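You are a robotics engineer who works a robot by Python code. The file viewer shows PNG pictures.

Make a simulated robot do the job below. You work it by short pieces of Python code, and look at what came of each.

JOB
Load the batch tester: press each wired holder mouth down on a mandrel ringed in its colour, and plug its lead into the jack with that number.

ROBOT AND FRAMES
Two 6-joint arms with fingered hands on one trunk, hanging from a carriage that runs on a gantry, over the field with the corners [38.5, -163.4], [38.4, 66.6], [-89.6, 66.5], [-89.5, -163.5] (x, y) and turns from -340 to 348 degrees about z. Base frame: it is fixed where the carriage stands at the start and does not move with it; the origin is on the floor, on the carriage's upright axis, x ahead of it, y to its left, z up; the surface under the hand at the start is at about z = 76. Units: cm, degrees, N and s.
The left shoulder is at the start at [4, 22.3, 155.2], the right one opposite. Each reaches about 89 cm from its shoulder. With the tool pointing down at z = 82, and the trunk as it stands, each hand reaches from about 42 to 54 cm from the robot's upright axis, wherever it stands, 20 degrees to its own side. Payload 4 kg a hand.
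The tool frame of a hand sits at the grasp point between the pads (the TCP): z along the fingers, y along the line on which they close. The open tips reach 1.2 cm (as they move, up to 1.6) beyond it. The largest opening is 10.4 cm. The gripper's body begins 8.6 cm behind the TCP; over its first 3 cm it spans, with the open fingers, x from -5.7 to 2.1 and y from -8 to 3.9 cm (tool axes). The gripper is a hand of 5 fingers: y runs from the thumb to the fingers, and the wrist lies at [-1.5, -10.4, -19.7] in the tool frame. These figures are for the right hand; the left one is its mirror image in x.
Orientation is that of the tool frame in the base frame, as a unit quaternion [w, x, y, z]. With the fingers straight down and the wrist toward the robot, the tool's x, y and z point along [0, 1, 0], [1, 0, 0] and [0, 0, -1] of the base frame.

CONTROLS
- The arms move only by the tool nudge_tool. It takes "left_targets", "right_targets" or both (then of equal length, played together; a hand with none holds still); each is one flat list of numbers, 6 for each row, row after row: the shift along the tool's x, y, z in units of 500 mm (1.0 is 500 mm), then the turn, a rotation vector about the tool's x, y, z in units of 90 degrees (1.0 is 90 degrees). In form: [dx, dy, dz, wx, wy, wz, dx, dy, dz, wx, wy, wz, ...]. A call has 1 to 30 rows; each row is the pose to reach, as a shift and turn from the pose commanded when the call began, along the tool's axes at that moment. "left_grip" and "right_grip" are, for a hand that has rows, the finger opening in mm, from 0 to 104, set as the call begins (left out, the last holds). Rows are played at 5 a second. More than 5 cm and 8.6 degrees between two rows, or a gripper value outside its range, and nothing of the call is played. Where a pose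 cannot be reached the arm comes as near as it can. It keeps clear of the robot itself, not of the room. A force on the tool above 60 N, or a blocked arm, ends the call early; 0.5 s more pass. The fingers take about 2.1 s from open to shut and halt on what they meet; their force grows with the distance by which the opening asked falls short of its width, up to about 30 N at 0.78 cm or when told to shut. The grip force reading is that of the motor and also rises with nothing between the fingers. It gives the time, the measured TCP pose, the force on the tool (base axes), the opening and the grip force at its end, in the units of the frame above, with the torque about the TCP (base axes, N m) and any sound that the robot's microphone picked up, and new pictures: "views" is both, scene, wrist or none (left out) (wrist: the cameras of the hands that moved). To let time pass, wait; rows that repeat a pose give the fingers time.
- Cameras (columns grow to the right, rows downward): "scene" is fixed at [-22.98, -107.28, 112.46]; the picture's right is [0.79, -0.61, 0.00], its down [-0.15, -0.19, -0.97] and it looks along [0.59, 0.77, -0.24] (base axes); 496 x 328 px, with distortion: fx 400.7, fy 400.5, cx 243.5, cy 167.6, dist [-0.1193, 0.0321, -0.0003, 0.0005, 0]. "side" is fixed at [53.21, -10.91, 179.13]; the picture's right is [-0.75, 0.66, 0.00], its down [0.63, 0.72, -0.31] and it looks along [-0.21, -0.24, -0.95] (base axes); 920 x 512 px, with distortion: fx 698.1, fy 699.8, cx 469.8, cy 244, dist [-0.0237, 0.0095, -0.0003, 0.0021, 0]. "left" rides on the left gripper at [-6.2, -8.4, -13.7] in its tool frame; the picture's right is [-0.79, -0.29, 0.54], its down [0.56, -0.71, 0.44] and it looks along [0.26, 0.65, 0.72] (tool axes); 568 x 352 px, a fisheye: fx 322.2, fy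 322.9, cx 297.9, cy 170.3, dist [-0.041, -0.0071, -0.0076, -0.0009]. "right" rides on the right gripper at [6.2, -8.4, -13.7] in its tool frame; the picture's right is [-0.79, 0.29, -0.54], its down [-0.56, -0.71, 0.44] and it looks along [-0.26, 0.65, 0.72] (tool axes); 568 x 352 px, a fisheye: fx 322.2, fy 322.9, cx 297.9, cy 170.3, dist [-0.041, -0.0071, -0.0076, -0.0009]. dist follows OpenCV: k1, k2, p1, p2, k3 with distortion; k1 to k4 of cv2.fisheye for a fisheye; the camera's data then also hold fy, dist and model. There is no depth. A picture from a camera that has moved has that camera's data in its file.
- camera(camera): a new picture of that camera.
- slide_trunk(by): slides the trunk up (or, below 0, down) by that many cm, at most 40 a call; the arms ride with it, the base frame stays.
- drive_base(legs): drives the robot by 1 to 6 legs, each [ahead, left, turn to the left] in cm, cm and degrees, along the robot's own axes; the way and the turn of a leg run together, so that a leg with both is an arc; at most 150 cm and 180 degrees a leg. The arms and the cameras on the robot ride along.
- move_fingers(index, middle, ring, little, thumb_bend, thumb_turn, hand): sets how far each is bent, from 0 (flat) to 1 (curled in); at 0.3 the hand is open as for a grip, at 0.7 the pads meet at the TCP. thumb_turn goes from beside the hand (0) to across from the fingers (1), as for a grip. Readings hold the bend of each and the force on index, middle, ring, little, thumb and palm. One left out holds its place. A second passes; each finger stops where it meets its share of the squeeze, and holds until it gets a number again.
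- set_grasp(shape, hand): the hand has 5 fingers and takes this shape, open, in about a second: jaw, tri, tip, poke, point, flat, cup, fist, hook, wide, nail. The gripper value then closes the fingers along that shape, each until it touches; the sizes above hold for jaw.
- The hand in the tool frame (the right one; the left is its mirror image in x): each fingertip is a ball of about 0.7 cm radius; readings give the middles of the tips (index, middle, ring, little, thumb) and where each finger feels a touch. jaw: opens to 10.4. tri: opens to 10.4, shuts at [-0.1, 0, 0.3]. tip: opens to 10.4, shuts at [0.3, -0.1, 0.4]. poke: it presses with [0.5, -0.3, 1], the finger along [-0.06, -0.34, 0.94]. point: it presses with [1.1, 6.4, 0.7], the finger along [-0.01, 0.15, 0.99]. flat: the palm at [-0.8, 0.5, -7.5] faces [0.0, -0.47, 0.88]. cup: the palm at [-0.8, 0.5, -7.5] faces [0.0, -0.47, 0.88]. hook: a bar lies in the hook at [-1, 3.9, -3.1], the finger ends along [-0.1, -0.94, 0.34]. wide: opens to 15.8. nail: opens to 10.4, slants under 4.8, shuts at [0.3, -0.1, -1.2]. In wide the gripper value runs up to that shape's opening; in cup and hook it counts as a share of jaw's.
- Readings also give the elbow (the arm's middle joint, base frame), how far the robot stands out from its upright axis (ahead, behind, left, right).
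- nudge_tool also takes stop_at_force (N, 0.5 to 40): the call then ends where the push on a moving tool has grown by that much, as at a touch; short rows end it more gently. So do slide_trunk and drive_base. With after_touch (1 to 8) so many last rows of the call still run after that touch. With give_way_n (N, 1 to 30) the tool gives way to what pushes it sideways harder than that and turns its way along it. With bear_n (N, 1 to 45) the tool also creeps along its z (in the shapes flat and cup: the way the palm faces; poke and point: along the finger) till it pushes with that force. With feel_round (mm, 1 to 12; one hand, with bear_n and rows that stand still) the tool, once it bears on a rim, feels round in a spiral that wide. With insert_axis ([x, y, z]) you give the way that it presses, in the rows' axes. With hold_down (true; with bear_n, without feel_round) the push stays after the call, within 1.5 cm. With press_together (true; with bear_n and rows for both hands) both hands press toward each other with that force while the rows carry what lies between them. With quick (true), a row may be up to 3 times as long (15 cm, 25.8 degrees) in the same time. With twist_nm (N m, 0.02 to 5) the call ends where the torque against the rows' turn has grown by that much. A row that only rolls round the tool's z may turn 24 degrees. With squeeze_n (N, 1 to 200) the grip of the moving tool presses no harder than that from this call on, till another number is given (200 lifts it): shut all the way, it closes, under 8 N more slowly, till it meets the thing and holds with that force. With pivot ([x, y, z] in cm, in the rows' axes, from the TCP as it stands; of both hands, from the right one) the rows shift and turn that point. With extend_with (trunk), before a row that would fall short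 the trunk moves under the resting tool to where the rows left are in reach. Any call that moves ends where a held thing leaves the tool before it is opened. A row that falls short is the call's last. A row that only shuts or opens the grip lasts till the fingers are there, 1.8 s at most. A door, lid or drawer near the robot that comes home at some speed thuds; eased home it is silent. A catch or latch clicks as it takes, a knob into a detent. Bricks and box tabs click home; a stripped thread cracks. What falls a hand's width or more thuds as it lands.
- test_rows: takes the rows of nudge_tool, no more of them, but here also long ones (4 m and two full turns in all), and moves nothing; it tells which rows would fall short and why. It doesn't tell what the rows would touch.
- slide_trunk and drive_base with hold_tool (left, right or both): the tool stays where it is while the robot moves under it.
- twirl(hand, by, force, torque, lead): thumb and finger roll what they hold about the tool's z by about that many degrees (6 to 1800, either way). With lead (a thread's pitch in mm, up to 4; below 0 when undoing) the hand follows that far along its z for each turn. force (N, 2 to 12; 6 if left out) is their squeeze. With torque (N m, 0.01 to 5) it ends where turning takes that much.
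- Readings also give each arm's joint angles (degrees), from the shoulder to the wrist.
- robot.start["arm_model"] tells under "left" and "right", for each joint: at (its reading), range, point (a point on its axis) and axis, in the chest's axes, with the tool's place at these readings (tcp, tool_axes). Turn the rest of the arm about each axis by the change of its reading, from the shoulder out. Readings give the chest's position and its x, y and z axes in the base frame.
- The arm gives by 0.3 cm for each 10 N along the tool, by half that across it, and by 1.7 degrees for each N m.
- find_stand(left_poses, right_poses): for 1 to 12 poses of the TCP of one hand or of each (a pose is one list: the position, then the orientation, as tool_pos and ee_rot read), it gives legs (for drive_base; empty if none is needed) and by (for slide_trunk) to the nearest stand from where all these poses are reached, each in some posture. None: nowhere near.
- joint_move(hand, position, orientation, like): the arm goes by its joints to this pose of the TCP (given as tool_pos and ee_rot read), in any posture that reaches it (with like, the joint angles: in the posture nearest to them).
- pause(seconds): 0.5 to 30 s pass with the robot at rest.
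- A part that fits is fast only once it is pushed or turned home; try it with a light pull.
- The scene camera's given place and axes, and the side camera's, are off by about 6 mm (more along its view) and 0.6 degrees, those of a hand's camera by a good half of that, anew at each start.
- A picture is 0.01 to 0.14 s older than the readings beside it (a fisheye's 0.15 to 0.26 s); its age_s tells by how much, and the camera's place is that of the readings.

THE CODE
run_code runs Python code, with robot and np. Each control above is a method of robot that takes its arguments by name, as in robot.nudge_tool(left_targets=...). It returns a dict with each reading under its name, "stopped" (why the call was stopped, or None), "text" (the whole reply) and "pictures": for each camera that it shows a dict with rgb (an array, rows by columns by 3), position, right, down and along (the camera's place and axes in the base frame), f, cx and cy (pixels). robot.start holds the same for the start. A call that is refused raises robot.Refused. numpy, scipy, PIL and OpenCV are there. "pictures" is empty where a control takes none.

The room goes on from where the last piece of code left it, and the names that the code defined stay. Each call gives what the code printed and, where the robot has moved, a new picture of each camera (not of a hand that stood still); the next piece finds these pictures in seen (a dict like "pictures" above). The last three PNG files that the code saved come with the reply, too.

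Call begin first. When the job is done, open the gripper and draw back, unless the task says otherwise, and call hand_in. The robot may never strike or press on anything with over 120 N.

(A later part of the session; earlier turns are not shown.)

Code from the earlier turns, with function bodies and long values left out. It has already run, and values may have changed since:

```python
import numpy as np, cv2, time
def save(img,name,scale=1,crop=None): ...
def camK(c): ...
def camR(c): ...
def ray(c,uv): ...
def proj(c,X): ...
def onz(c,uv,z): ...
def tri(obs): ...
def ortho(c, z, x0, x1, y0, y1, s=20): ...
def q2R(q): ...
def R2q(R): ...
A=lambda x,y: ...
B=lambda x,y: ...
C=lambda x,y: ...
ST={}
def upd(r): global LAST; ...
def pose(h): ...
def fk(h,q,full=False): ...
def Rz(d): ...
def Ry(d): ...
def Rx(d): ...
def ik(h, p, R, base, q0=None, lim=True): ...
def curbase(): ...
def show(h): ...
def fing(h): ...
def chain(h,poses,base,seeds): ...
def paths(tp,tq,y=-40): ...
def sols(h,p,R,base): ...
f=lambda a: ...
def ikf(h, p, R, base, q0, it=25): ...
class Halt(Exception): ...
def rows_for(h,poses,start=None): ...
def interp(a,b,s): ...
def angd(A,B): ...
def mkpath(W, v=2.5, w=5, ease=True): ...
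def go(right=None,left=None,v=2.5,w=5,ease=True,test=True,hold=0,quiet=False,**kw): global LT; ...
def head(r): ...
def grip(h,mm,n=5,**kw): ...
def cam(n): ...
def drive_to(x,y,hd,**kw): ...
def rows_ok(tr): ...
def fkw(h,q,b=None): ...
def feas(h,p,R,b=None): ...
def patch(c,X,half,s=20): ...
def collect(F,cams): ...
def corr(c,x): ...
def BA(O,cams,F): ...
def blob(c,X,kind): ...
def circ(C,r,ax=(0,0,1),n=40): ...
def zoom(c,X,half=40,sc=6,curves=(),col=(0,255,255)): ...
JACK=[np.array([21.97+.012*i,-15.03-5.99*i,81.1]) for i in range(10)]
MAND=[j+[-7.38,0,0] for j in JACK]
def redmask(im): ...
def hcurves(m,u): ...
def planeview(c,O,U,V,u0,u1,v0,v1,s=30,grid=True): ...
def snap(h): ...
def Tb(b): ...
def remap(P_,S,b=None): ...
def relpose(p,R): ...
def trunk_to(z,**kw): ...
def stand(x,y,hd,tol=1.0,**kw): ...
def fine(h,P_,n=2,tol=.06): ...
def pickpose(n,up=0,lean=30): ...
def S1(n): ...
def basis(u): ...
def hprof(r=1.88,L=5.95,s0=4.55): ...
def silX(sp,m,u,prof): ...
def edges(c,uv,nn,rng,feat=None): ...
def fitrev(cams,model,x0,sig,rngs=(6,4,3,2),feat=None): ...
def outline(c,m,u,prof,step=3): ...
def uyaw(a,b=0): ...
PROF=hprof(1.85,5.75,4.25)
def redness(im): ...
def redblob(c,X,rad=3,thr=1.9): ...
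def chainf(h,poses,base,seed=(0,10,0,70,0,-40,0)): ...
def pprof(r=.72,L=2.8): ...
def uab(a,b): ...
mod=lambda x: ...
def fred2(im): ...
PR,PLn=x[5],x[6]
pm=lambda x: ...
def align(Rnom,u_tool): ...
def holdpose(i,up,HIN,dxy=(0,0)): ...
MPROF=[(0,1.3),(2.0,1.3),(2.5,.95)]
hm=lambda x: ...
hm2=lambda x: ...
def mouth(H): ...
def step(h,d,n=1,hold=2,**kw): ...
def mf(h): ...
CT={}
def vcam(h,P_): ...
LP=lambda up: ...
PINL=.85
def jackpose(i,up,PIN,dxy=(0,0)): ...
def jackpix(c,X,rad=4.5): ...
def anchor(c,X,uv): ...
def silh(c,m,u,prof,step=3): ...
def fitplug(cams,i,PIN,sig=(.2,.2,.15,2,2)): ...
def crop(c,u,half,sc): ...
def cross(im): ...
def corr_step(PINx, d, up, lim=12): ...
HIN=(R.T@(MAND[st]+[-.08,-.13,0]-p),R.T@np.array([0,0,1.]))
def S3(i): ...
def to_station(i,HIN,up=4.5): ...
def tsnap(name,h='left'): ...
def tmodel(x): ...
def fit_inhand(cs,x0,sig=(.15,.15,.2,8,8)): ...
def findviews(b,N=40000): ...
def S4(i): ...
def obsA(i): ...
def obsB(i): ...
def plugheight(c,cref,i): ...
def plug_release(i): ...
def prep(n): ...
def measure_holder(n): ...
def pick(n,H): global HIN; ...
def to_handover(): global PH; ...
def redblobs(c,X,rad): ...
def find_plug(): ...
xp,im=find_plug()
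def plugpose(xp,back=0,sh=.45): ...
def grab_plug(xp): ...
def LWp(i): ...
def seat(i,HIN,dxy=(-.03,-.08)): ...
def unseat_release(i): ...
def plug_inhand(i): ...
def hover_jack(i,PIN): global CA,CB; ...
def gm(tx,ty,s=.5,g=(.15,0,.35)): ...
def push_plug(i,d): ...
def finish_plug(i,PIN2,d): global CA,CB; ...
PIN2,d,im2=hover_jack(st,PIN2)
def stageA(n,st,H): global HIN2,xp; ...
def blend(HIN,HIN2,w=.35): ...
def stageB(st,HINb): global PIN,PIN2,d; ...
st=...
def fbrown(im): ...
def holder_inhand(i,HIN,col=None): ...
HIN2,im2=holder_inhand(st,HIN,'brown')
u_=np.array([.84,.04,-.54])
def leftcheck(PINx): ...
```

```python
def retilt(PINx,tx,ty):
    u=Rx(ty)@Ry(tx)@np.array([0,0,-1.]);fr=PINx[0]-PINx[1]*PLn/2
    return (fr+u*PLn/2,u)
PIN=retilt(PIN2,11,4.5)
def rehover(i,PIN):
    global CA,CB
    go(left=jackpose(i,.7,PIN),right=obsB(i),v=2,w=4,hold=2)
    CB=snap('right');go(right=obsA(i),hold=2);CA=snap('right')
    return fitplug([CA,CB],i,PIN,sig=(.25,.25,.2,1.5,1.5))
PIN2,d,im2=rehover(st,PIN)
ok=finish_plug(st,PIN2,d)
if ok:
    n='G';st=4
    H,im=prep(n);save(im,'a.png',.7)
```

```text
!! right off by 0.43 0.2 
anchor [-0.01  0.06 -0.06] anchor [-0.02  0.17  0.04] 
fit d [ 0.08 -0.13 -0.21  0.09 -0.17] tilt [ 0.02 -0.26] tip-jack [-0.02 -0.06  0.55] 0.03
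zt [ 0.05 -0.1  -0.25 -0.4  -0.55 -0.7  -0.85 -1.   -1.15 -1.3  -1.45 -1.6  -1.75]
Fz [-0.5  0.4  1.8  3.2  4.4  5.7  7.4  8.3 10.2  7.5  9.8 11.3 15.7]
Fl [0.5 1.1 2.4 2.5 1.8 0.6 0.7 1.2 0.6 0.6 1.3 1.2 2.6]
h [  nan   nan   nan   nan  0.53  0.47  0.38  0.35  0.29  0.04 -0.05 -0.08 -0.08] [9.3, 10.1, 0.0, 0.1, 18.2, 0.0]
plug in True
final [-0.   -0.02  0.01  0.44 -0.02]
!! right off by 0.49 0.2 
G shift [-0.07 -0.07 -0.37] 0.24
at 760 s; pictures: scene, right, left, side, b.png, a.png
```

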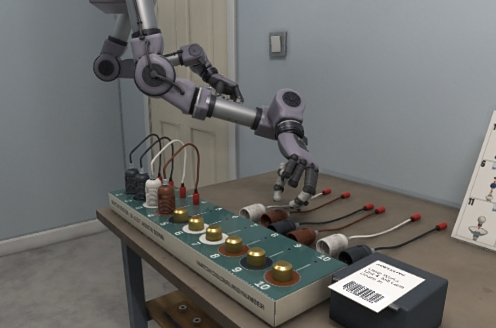

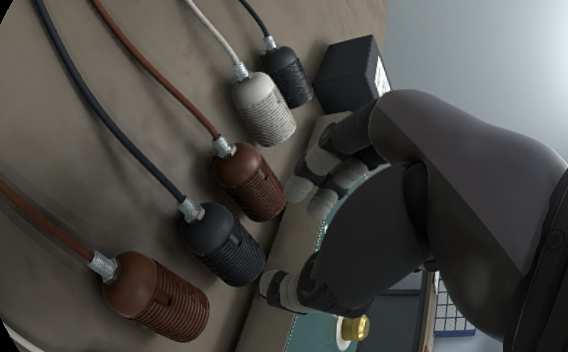

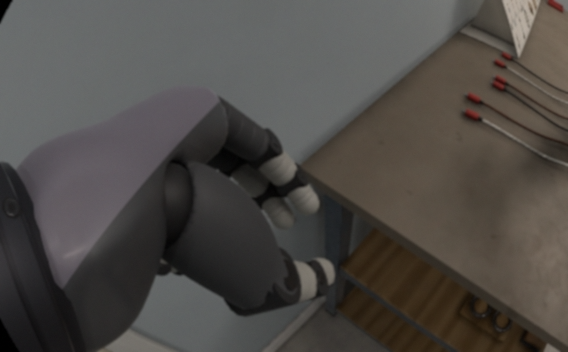

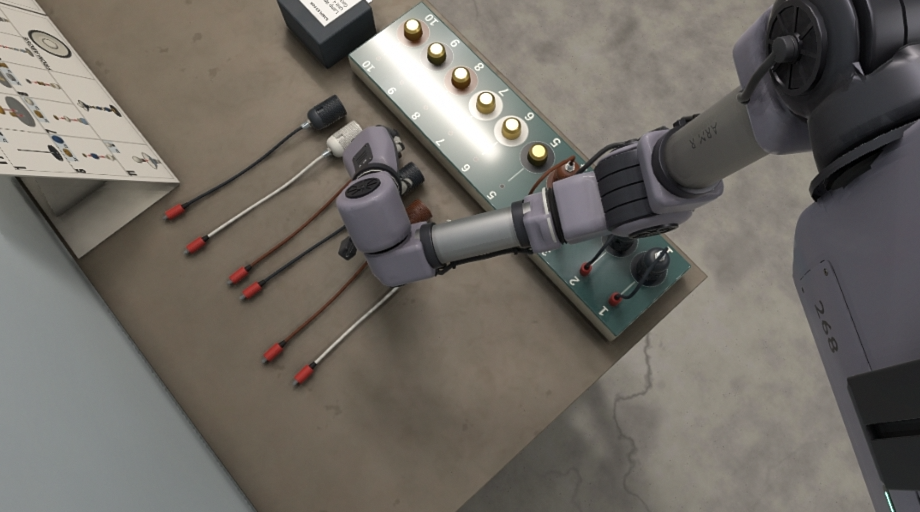

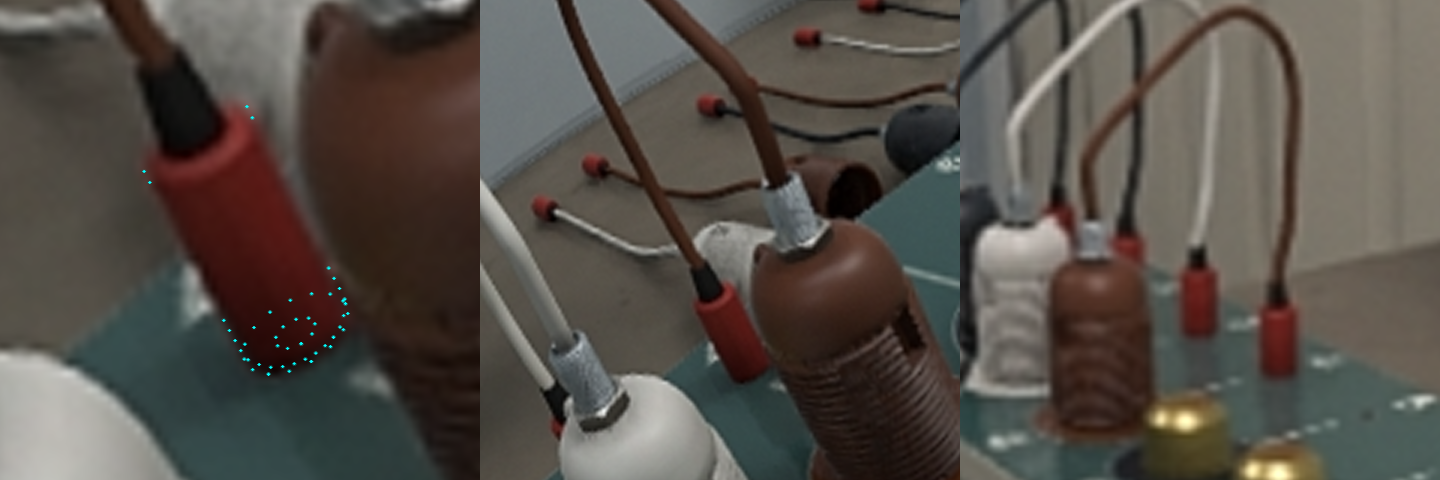

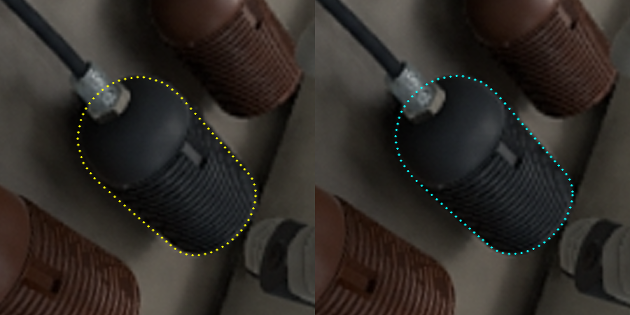

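```python
COL=dict(A='white',B='black',C='brown',D='black',E='white',F='brown',G='black',H='brown',I='white',J='black')
def stageA(n,st,H):
    global HIN2,xp
    pick(n,H);to_handover();xp,im0=find_plug();save(im0,'a.png')
    im1=grab_plug(xp);save(np.hstack([im0,im1]),'a.png',.8)
    to_station(st,HIN,4.2);HIN2,im2=holder_inhand(st,HIN,COL[n]);print(HIN,HIN2);save(im2,'b.png')
grip('right',40,3);fing('right')
stageA(n,st,H)
```

```text
right tri bend [0.55, 0.55, 0.95, 0.96, 0.53, 1.0] ff [0.0, 0.1, 0.0, 0.1, 0.1, 0.0] tips [[0.74, 2.66, 0.37], [-1.06, 2.75, 0.35], [-2.58, -0.67, -5.51], [-4.19, -1.03, -6.23], [0.02, -2.79, 0.31]] w 4.16
!! right off by 0.43 0.5 
at [-0.09  0.01  0.43] [0.5, 0.7, 2.2] [0.1, 2.4, 0.0, 0.0, 0.1, 0.1]
grip 2.99 [7.8, 7.1, 0.0, 0.0, 14.2, 0.1] [[0.74, 1.88, 0.35], [-0.89, 1.69, 0.56], None, None, [-0.06, -1.8, 0.41]]
plug [ 37.82 -45.52  99.19   2.56  -1.55] miss 0.01 off [ 1.55 -0.63 -0.84] 0.16
refit [-0.01 -0.05  0.19 -0.94  0.72] 0.2
plug grip 0.75 [7.7, 6.1, 0.0, 0.1, 13.0, 0.0] [[-0.33, 0.55, 0.36], [0.6, 0.46, 0.56], None, None, [0.04, -0.84, 0.3]]
holder fit [ 0.02  0.12 -0.14 -0.02] mouth [ 0.02  0.12 -0.14] 0.29
(array([-2.95, -0.  ,  1.96]), array([ 0.87, -0.  , -0.49])) (array([-3.04, -0.1 ,  2.5 ]), array([ 0.86,  0.02, -0.51]))
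at 811 s; pictures: scene, right, left, side, a.png, b.png
```

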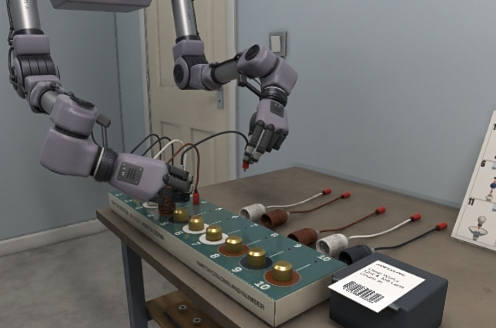

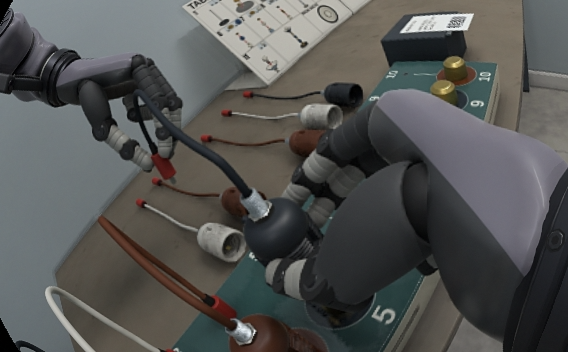

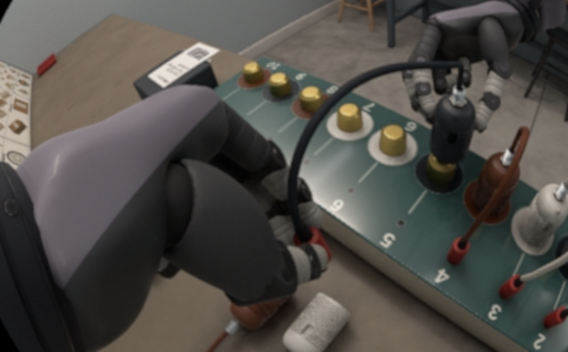

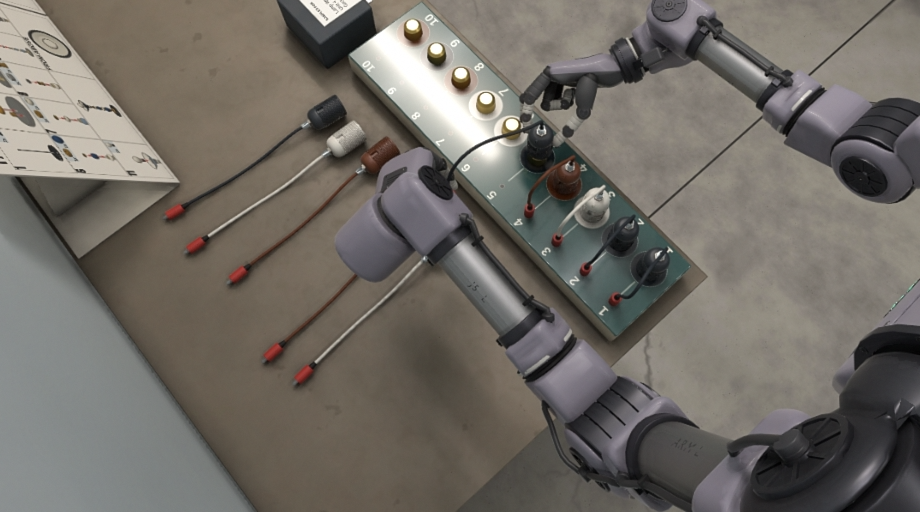

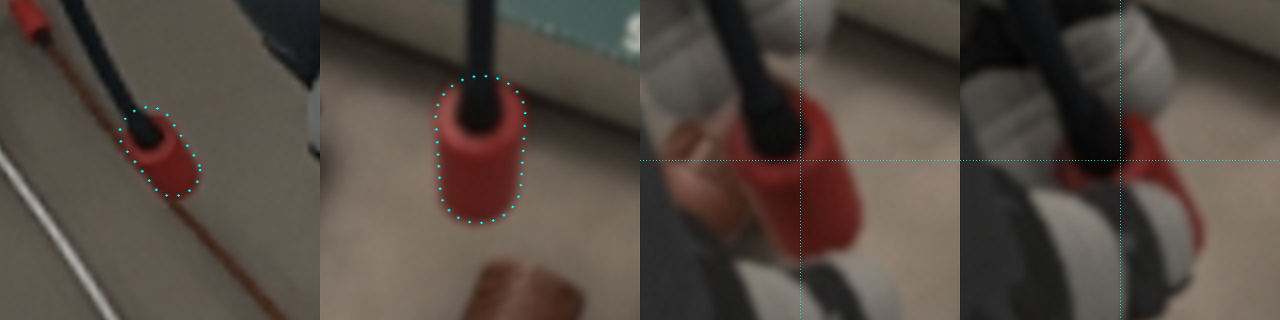

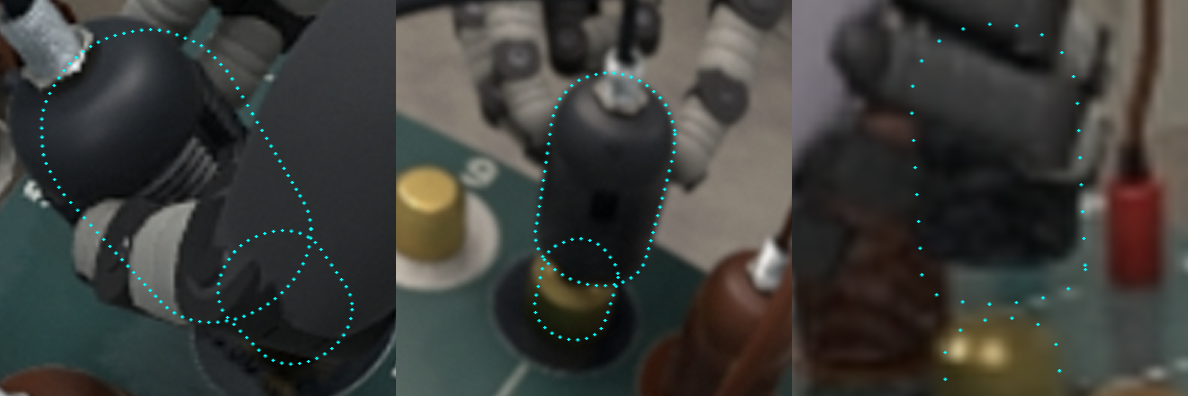

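```python
def scene_local(i):
    # scene camera anchored on the previous, inserted plug
    c=snap('scene');X=JACK[i-1]+[0,0,PLn/2];u=redblob(c,X,1.6,1.9)
    return anchor(c,X,u)[0] if u is not None else c
def holder_inhand(i,HIN,col=None,starts=(0,7,-5)):
    cr,cl=snap('right'),snap('left');cc=scene_local(i)
    p,R=pose('right');Hb=blend(HIN,HIN,0);m,u=p+R@Hb[0],R@Hb[1]
    a0=np.r_[-np.degrees(np.arctan2(u[1],u[2])),np.degrees(np.arcsin(u[0]))]
    x0=np.r_[m+3.3*u,0,0]
    def hm(x):
        uu=uab(a0[0]+x[3],a0[1]+x[4]);return (x[:3]-uu*3.3,uu,PROF)
    best=None
    for t in starts:
        x,e=fitrev([cr,cl,cc],hm,x0+[.02*t,0,0,0,t],[.15,.15,.2,.5,2],rngs=(8,5,3,2),feat=fbrown if col=='brown' else None);print('  ',t,x-x0,round(e,2))
        if best is None or e<best[1]: best=(x,e)
    x,e=best;mm,uu,_=hm(x);print('holder fit',x-x0,'mouth',mm-m,round(e,2))
    z_=np.array([0,0,1.])
    im=np.hstack([zoom(c,m+2.2*u,hf,s,[outline(c,mm,uu,PROF),outline(c,MAND[i],z_,MPROF)]) for c,hf,s in ((cr,66,3),(cl,66,3),(cc,22,9))])
    return (R.T@(mm-p),R.T@uu),im
HIN2,im2=holder_inhand(st,HIN,'black',(0,6,12));print(HIN,HIN2);save(im2,'b.png',1.2);fing('right');print(LAST.get('right_touch'))
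```

```text
0 [ 0.45  0.23  0.17 -1.1   7.13] 0.32
   6 [ 0.45  0.23  0.17 -1.06  6.99] 0.29
   12 [ 0.46  0.23  0.17 -1.03  7.44] 0.31
holder fit [ 0.45  0.23  0.17 -1.06  6.99] mouth [0.05 0.17 0.19] 0.29
(array([-2.95, -0.  ,  1.96]), array([ 0.87, -0.  , -0.49])) (array([-2.74, -0.14,  2.38]), array([ 0.91,  0.04, -0.4 ]))
right tri bend [0.58, 0.6, 1.0, 1.0, 0.58, 1.0] ff [8.4, 7.9, 0.0, 0.0, 15.9, 0.1] tips [[0.78, 2.13, 0.38], [-1.09, 1.9, 0.34], [-2.7, -0.39, -6.62], [-4.28, -0.65, -7.11], [-0.14, -2.26, 0.29]] w 2.74
[[0.71, 1.94, 0.65], [-0.87, 1.59, 0.51], None, None, [-0.05, -1.79, 0.39]]
at 811 s; pictures: b.png
```

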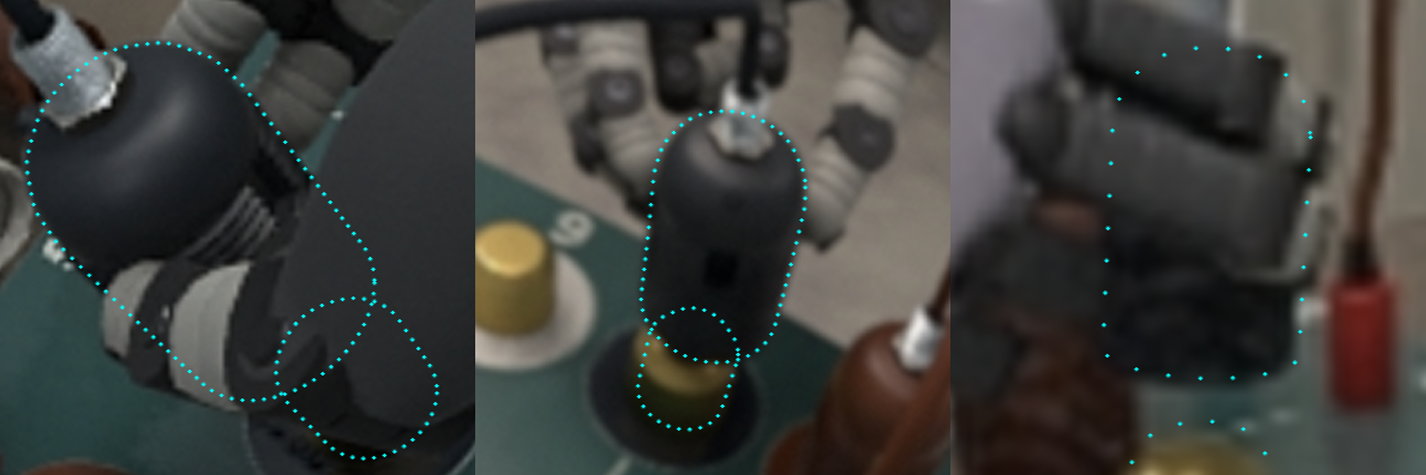

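```python
def stageB(st,HINb):
    global PIN,PIN2,d
    ok=seat(st,HINb);print('seated',ok)
    if not ok: raise Halt('not seated')
    unseat_release(st)
    PIN,im1=plug_inhand(st)
    u=PIN[1];tx=np.degrees(np.arcsin(-u[0]));ty=np.degrees(np.arcsin(u[1]))
    PIN=retilt(PIN,.5*tx+.5*9,.7*ty+.3*2)
    PIN2,d,im2=hover_jack(st,PIN);print(PIN2,LAST.get('left_touch'),ST['left_finger forces'])
    save(np.hstack([im1[4:388],im2]),'a.png',.85);save(leftcheck(PIN2),'b.png',.85)
stageB(st,HIN2)
```

```text
z [2.68 2.05 1.81 1.53 1.03 0.74 0.42 0.45 0.24 0.19 0.04]
Fz [-0.2 -0.2  0.   2.   1.9  5.9  9.   6.8  9.1 13.7 16.7]
Flat [0.3 0.2 0.4 0.5 0.9 1.7 2.9 2.1 2.9 4.1 3.8] end xy [ 0.11 -0.08] ff [8.1, 7.8, 0.0, 0.0, 18.9, 0.0]
seated True
unloaded [-0.5  -2.79  1.79]
in hand [ 0.22 -0.25  1.13  4.81  8.84] 0.09
anchor [-0. -0.  0.] anchor [-0.    0.02  0.01] 
fit d [-0.05  0.05 -0.04 -0.08 -0.19] tilt [ 0.19 -0.17] tip-jack [0.03 0.09 0.71] 0.15
(array([ 0.22, -0.12,  1.07]), array([-0.16,  0.07, -0.98])) [[-0.34, 0.56, 0.31], [0.55, 0.34, 0.44], None, None, [-0.03, -0.82, 0.28]] [9.8, 5.1, 0.1, 0.0, 13.0, 0.0]
at 843 s; pictures: scene, right, left, side, a.png, b.png
```

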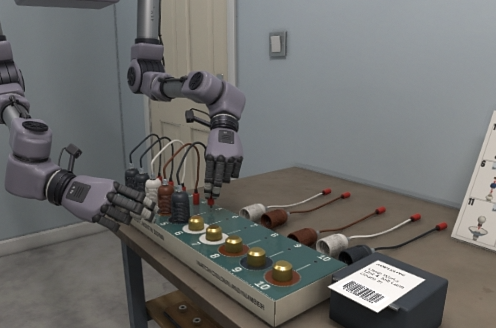

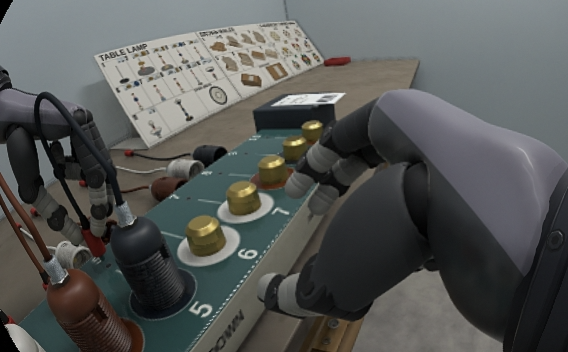

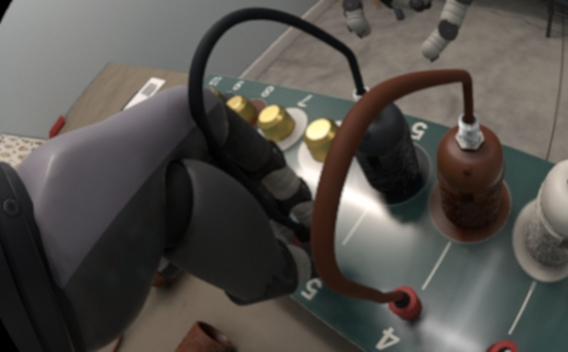

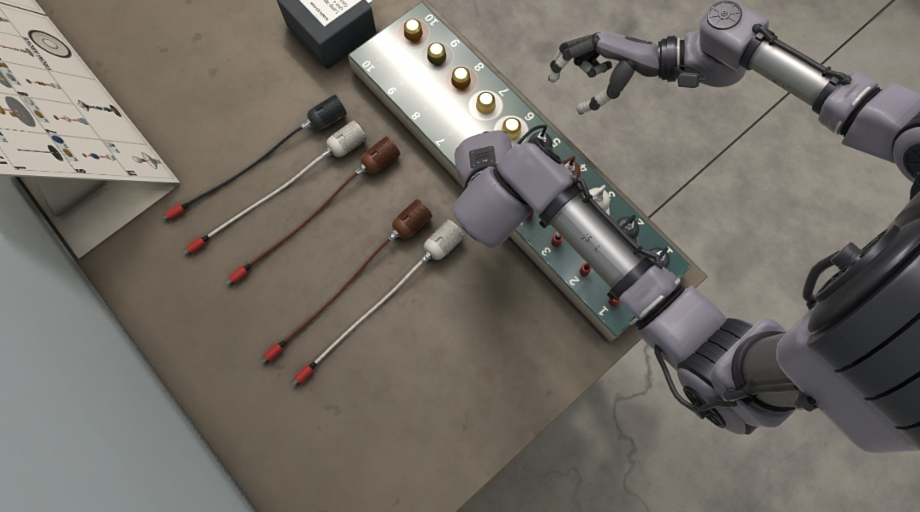

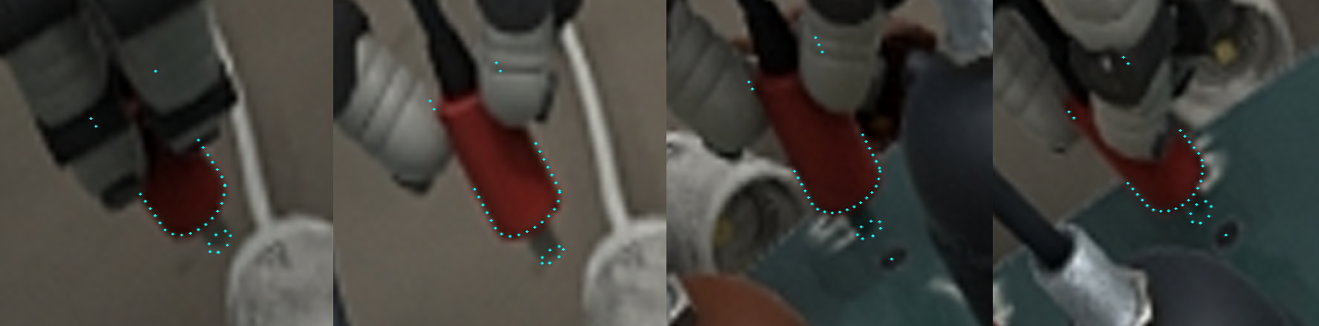

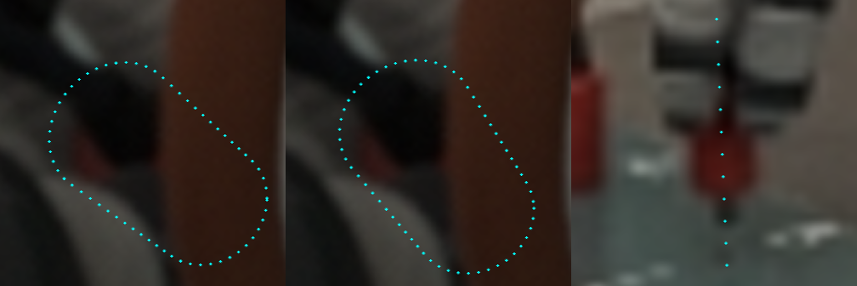

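```python
ok=finish_plug(st,PIN2,d)
if ok:
    n='E';st=5
    H,im=prep(n);save(im,'a.png',.7)
```

```text
zt [ 0.05 -0.1  -0.25 -0.4  -0.55 -0.7  -0.85 -1.   -1.15 -1.3  -1.45]
Fz [-0.   2.4  4.   5.9  6.8  9.8  7.9  8.1  8.  11.5 13.2]
Fl [0.5 0.8 0.5 0.8 0.3 1.2 1.2 1.2 0.8 1.6 1. ]
h [  nan   nan  0.57  0.51  0.45  0.37  0.19  0.11 -0.03 -0.04 -0.05] [11.8, 5.9, 0.0, 0.0, 15.6, 0.0]
plug in True
!! left off by 0.53 0.2 
final [-0.   -0.12 -0.01  0.54 -0.03]
!! right off by 0.37 0.3 
E shift [-0.   -0.06 -0.16] 0.27
at 876 s; pictures: scene, right, left, side, b.png, a.png
```

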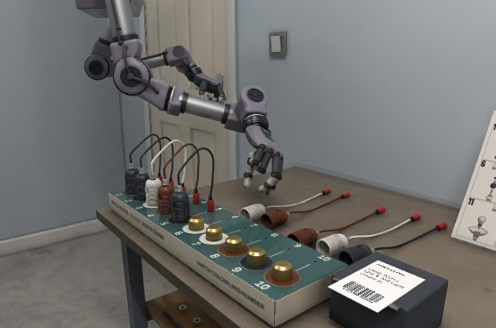

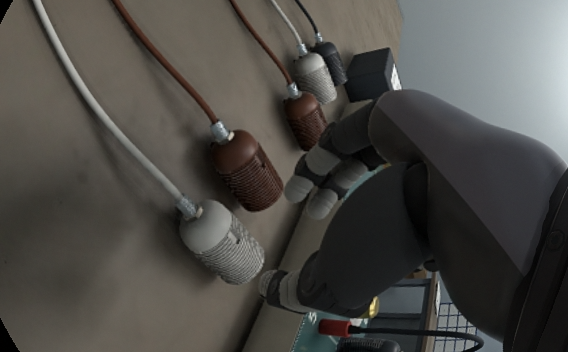

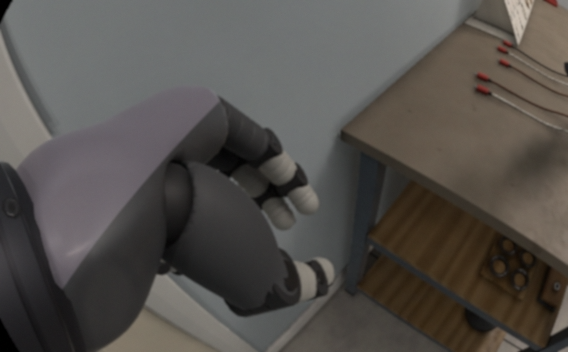

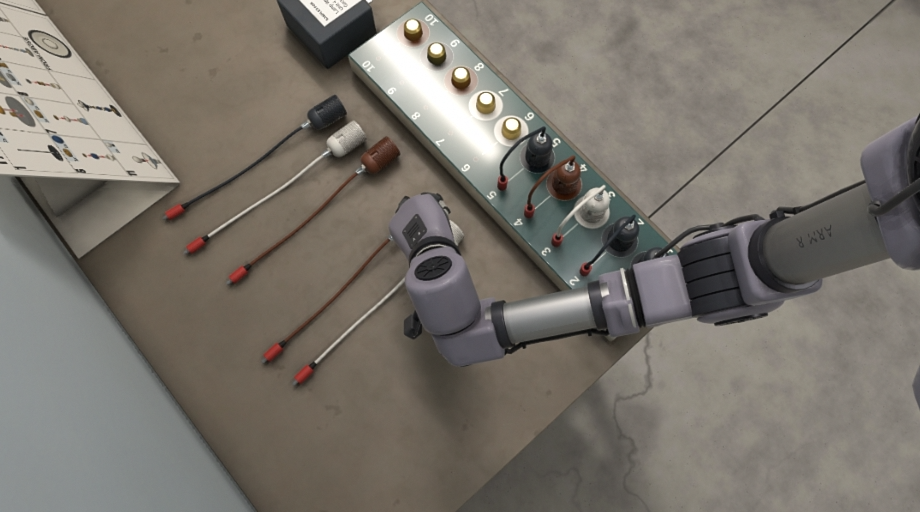

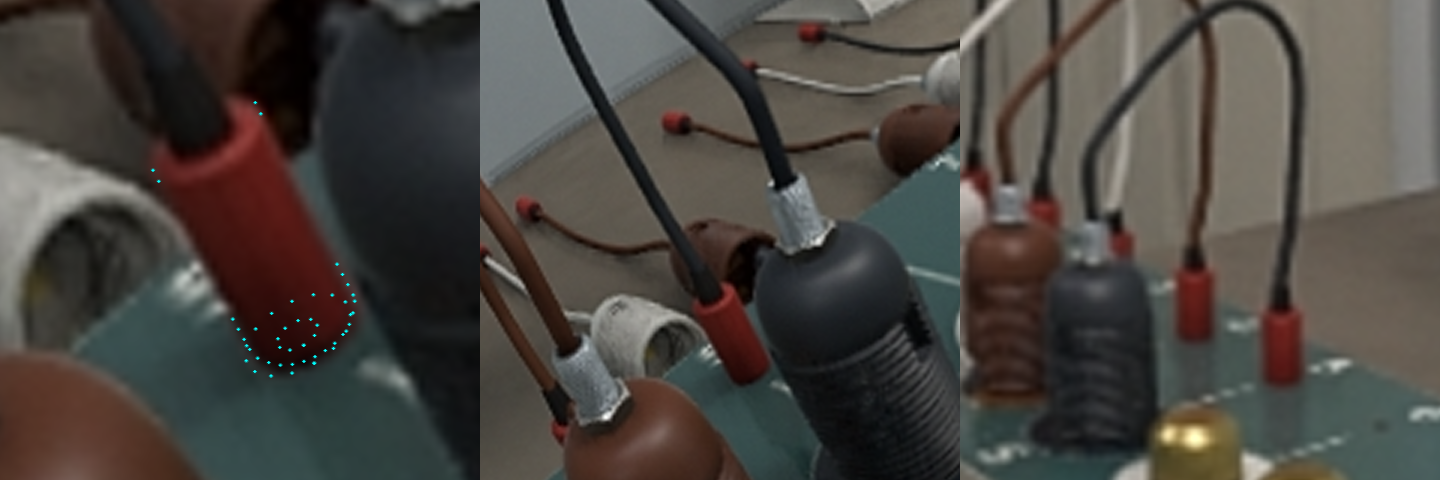

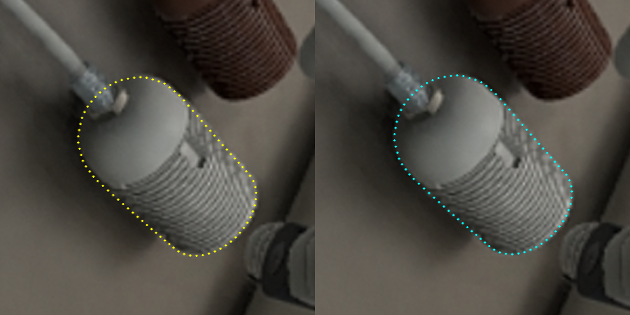

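```python
grip('right',42,2);stageA(n,st,H)
```

```text
at [0.02 0.06 0.16] [-1.1, 1.9, 4.8] [0.1, 4.6, 0.0, 0.0, 0.0, 0.0]
grip 3.02 [8.8, 9.4, 0.0, 0.0, 17.4, 0.1] [[0.72, 1.96, 0.28], [-0.95, 1.84, 0.42], None, None, [-0.06, -1.82, 0.37]]
plug [ 36.88 -35.   100.15   2.91  -1.09] miss 0.01 off [ 1.29 -1.67 -0.16] 0.15
refit [-0.06  0.04  0.02 -0.83 -0.15] 0.08
plug grip 0.74 [6.5, 4.4, 0.1, 0.0, 9.4, 0.0] [[-0.47, 0.63, 0.26], [0.63, 0.38, 0.86], None, None, [-0.01, -0.66, 0.36]]
!! right off by 0.38 0.3 
   0 [-0.04 -0.04  0.14 -1.82 -2.  ] 0.33
   7 [-0.04 -0.04  0.15 -1.76 -2.68] 0.35
   -5 [-0.05 -0.02  0.17 -1.51 -4.92] 0.37
holder fit [-0.04 -0.04  0.14 -1.82 -2.  ] mouth [ 0.08 -0.15  0.14] 0.33
(array([-2.93,  0.01,  1.99]), array([ 0.87, -0.  , -0.5 ])) (array([-2.8 ,  0.18,  2.36]), array([ 0.84, -0.02, -0.54]))
at 929 s; pictures: scene, right, left, side, a.png, b.png
```

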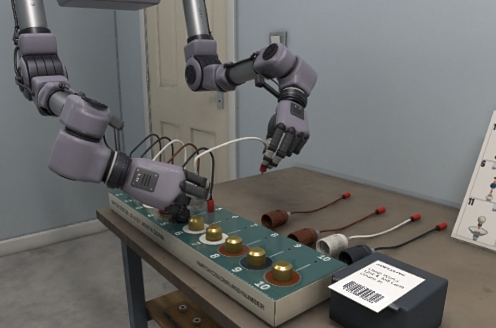

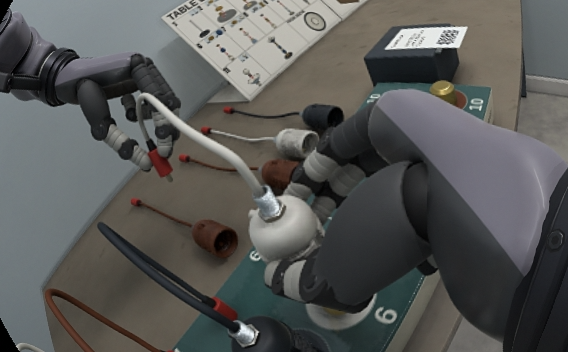

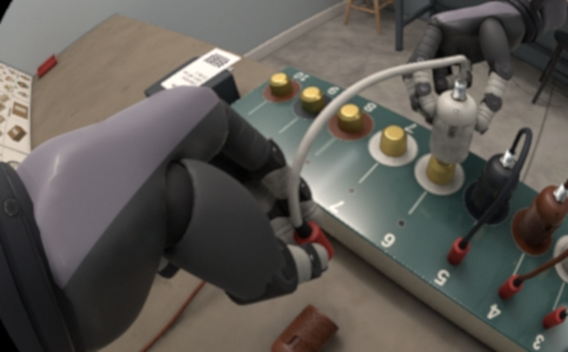

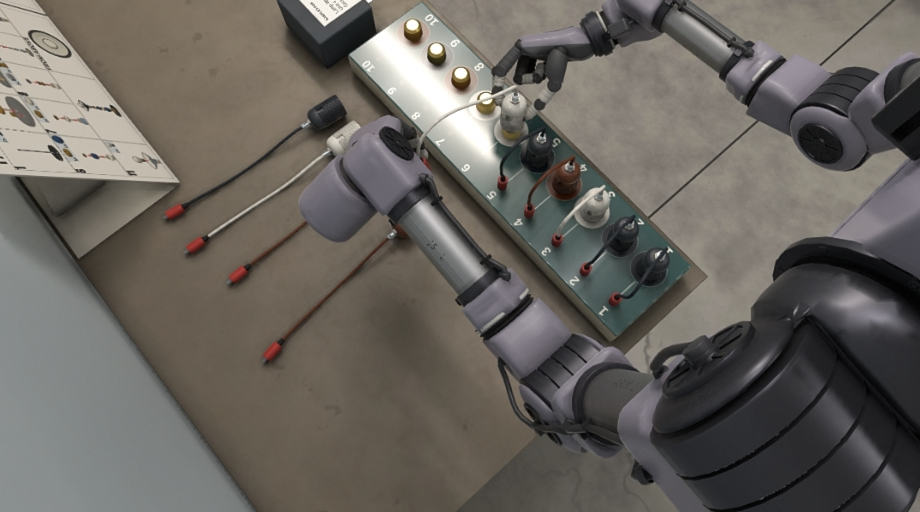

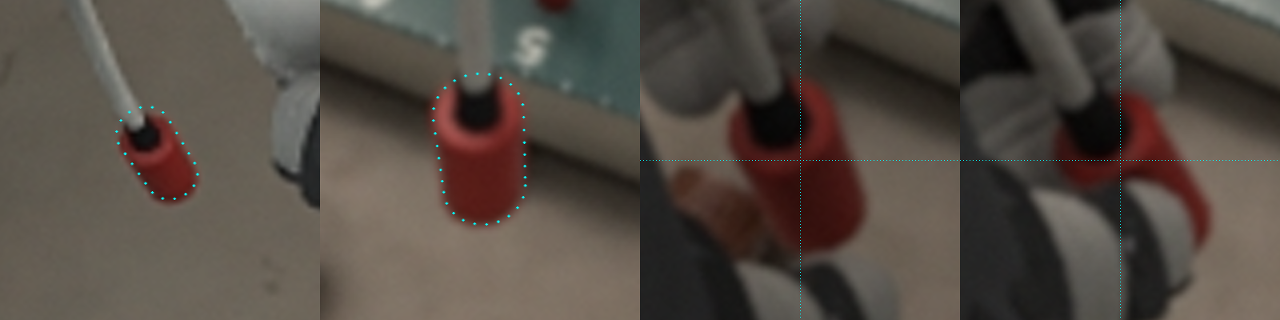

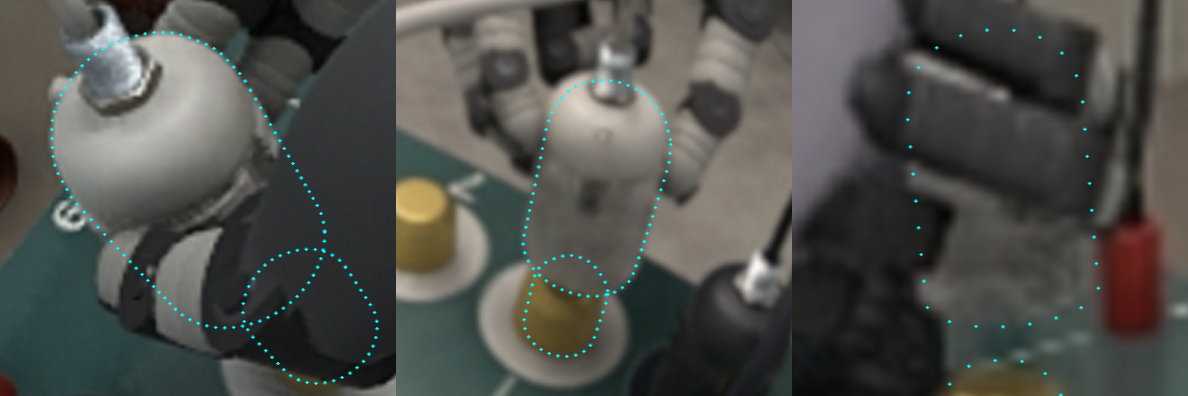

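```python
fing('left');print(LAST.get('left_touch'))
stageB(st,blend(HIN,HIN2,.5))
```

```text
left tri bend [0.68, 0.7, 1.0, 1.0, 0.65, 1.0] ff [10.3, 4.3, 0.1, 0.0, 12.6, 0.1] tips [[-0.6, 1.05, 0.41], [1.04, 0.59, 0.35], [2.72, -0.44, -6.69], [4.36, -0.7, -7.14], [-0.03, -1.26, 0.22]] w 0.71
[[-0.52, 0.75, 0.24], [0.62, 0.29, 0.61], None, None, [0.07, -0.79, 0.25]]
z [ 2.32  2.02  1.56  1.14  0.78  0.58  0.33  0.3   0.09  0.13 -0.04 -0.35]
Fz [-0.2 -0.5 -0.4  2.3  1.9  4.8  6.8  9.2  7.1  8.7 13.1 17.4]
Flat [0.4 0.3 0.5 0.7 0.9 0.7 0.7 1.1 0.1 0.6 2.1 3.4] end xy [-0.04 -0.3 ] ff [7.7, 10.1, 0.0, 0.1, 20.6, 0.0]
seated True
unloaded [-0.04 -1.6   3.98]
in hand [-0.12 -0.03  0.86  4.83  8.15] 0.12
anchor [ 0.01  0.12 -0.05] anchor [0.01 0.11 0.05] 
fit d [ 0.15  0.39 -0.17  1.05 -0.15] tilt [ 1.17 -0.22] tip-jack [0.08 0.4  0.6 ] 0.1
(array([ 0.05, -0.4 ,  1.04]), array([-0.14,  0.08, -0.99])) [[-0.53, 0.63, 0.32], [0.52, 0.31, 0.51], None, None, [-0.04, -0.71, 0.24]] [11.6, 2.9, 0.1, 0.0, 12.3, 0.1]
at 962 s; pictures: scene, right, left, side, a.png, b.png
```

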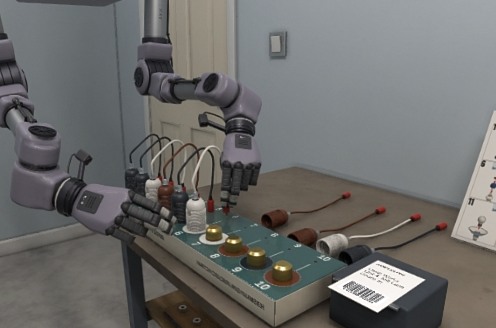

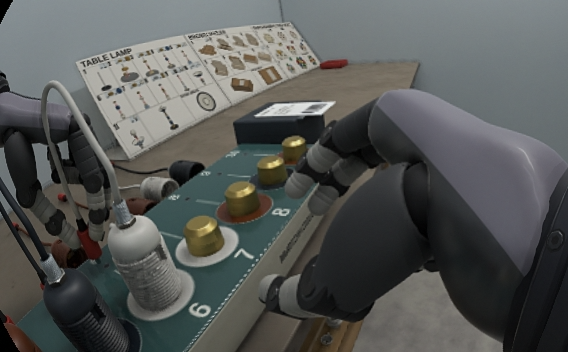

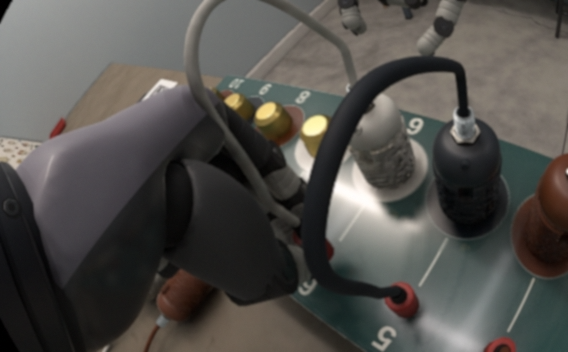

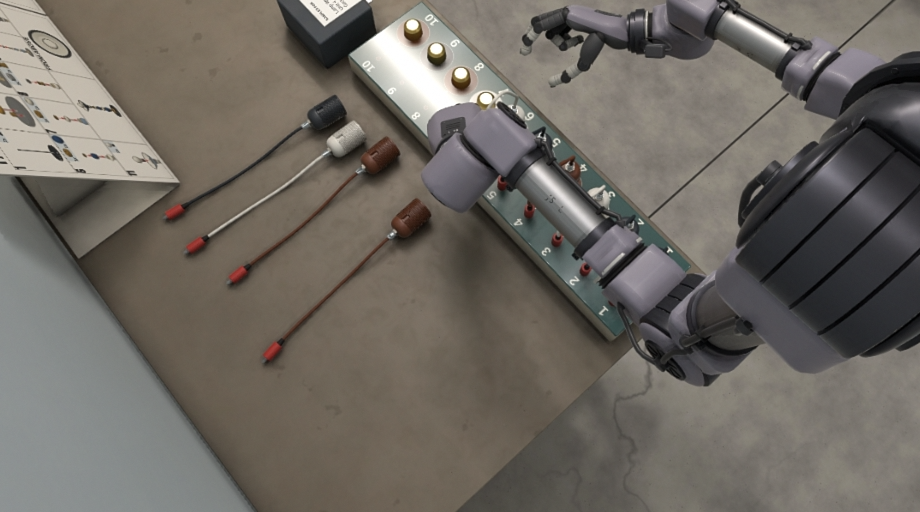

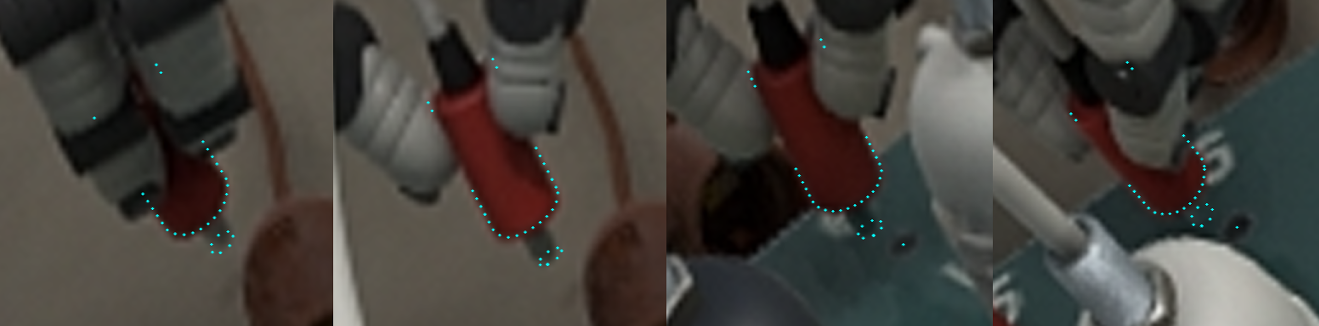

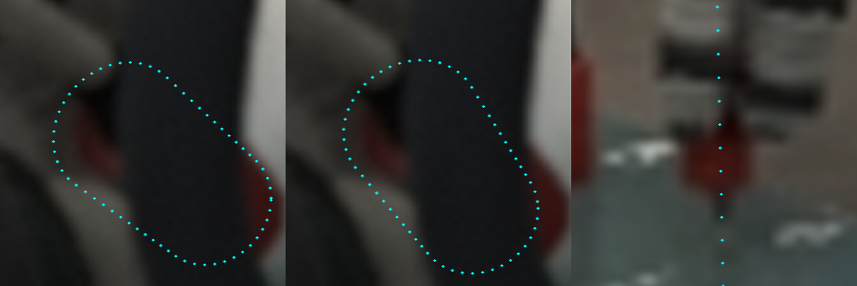

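```python
GL=np.array([.24,0,.35])
ok=finish_plug(st,PIN2,d)
if ok:
    n='I';st=6
    H,im=prep(n);save(im,'a.png',.7)
```

```text
!! right off by 0.38 0.3 
anchor [ 0.    0.16 -0.08] anchor [ 0.1  -0.12  0.08] 
fit d [ 0.15 -0.24  0.02 -0.48 -0.11] tilt [ 0.69 -0.33] tip-jack [ 0.21 -0.18  0.37] 0.02
zt [ 0.05 -0.1  -0.25 -0.4  -0.55 -0.7  -0.85 -1.   -1.15 -1.3  -1.45 -1.6  -1.75 -1.9  -2.05]
Fz [-0.2  0.2 -0.3  1.   1.6  3.6  5.4  7.3  8.9  8.8  7.9  7.8  9.1 12.3 16. ]
Fl [0.4 0.4 0.3 1.4 1.6 1.9 1.8 1.5 1.5 1.6 1.4 1.  1.7 1.3 2.8]
h [  nan   nan   nan   nan   nan   nan  0.36  0.3   0.24  0.04 -0.03 -0.1  -0.18 -0.16 -0.15] [11.8, 3.7, 0.1, 0.0, 16.2, 0.0]
plug in True
!! left off by 0.37 0.4 
final [-0.   -0.02 -0.07  0.06 -0.01]
!! right off by 0.43 0.6 
I shift [ 0.22  0.11 -0.59] 0.26
at 1005 s; pictures: scene, right, left, side, b.png, a.png
```

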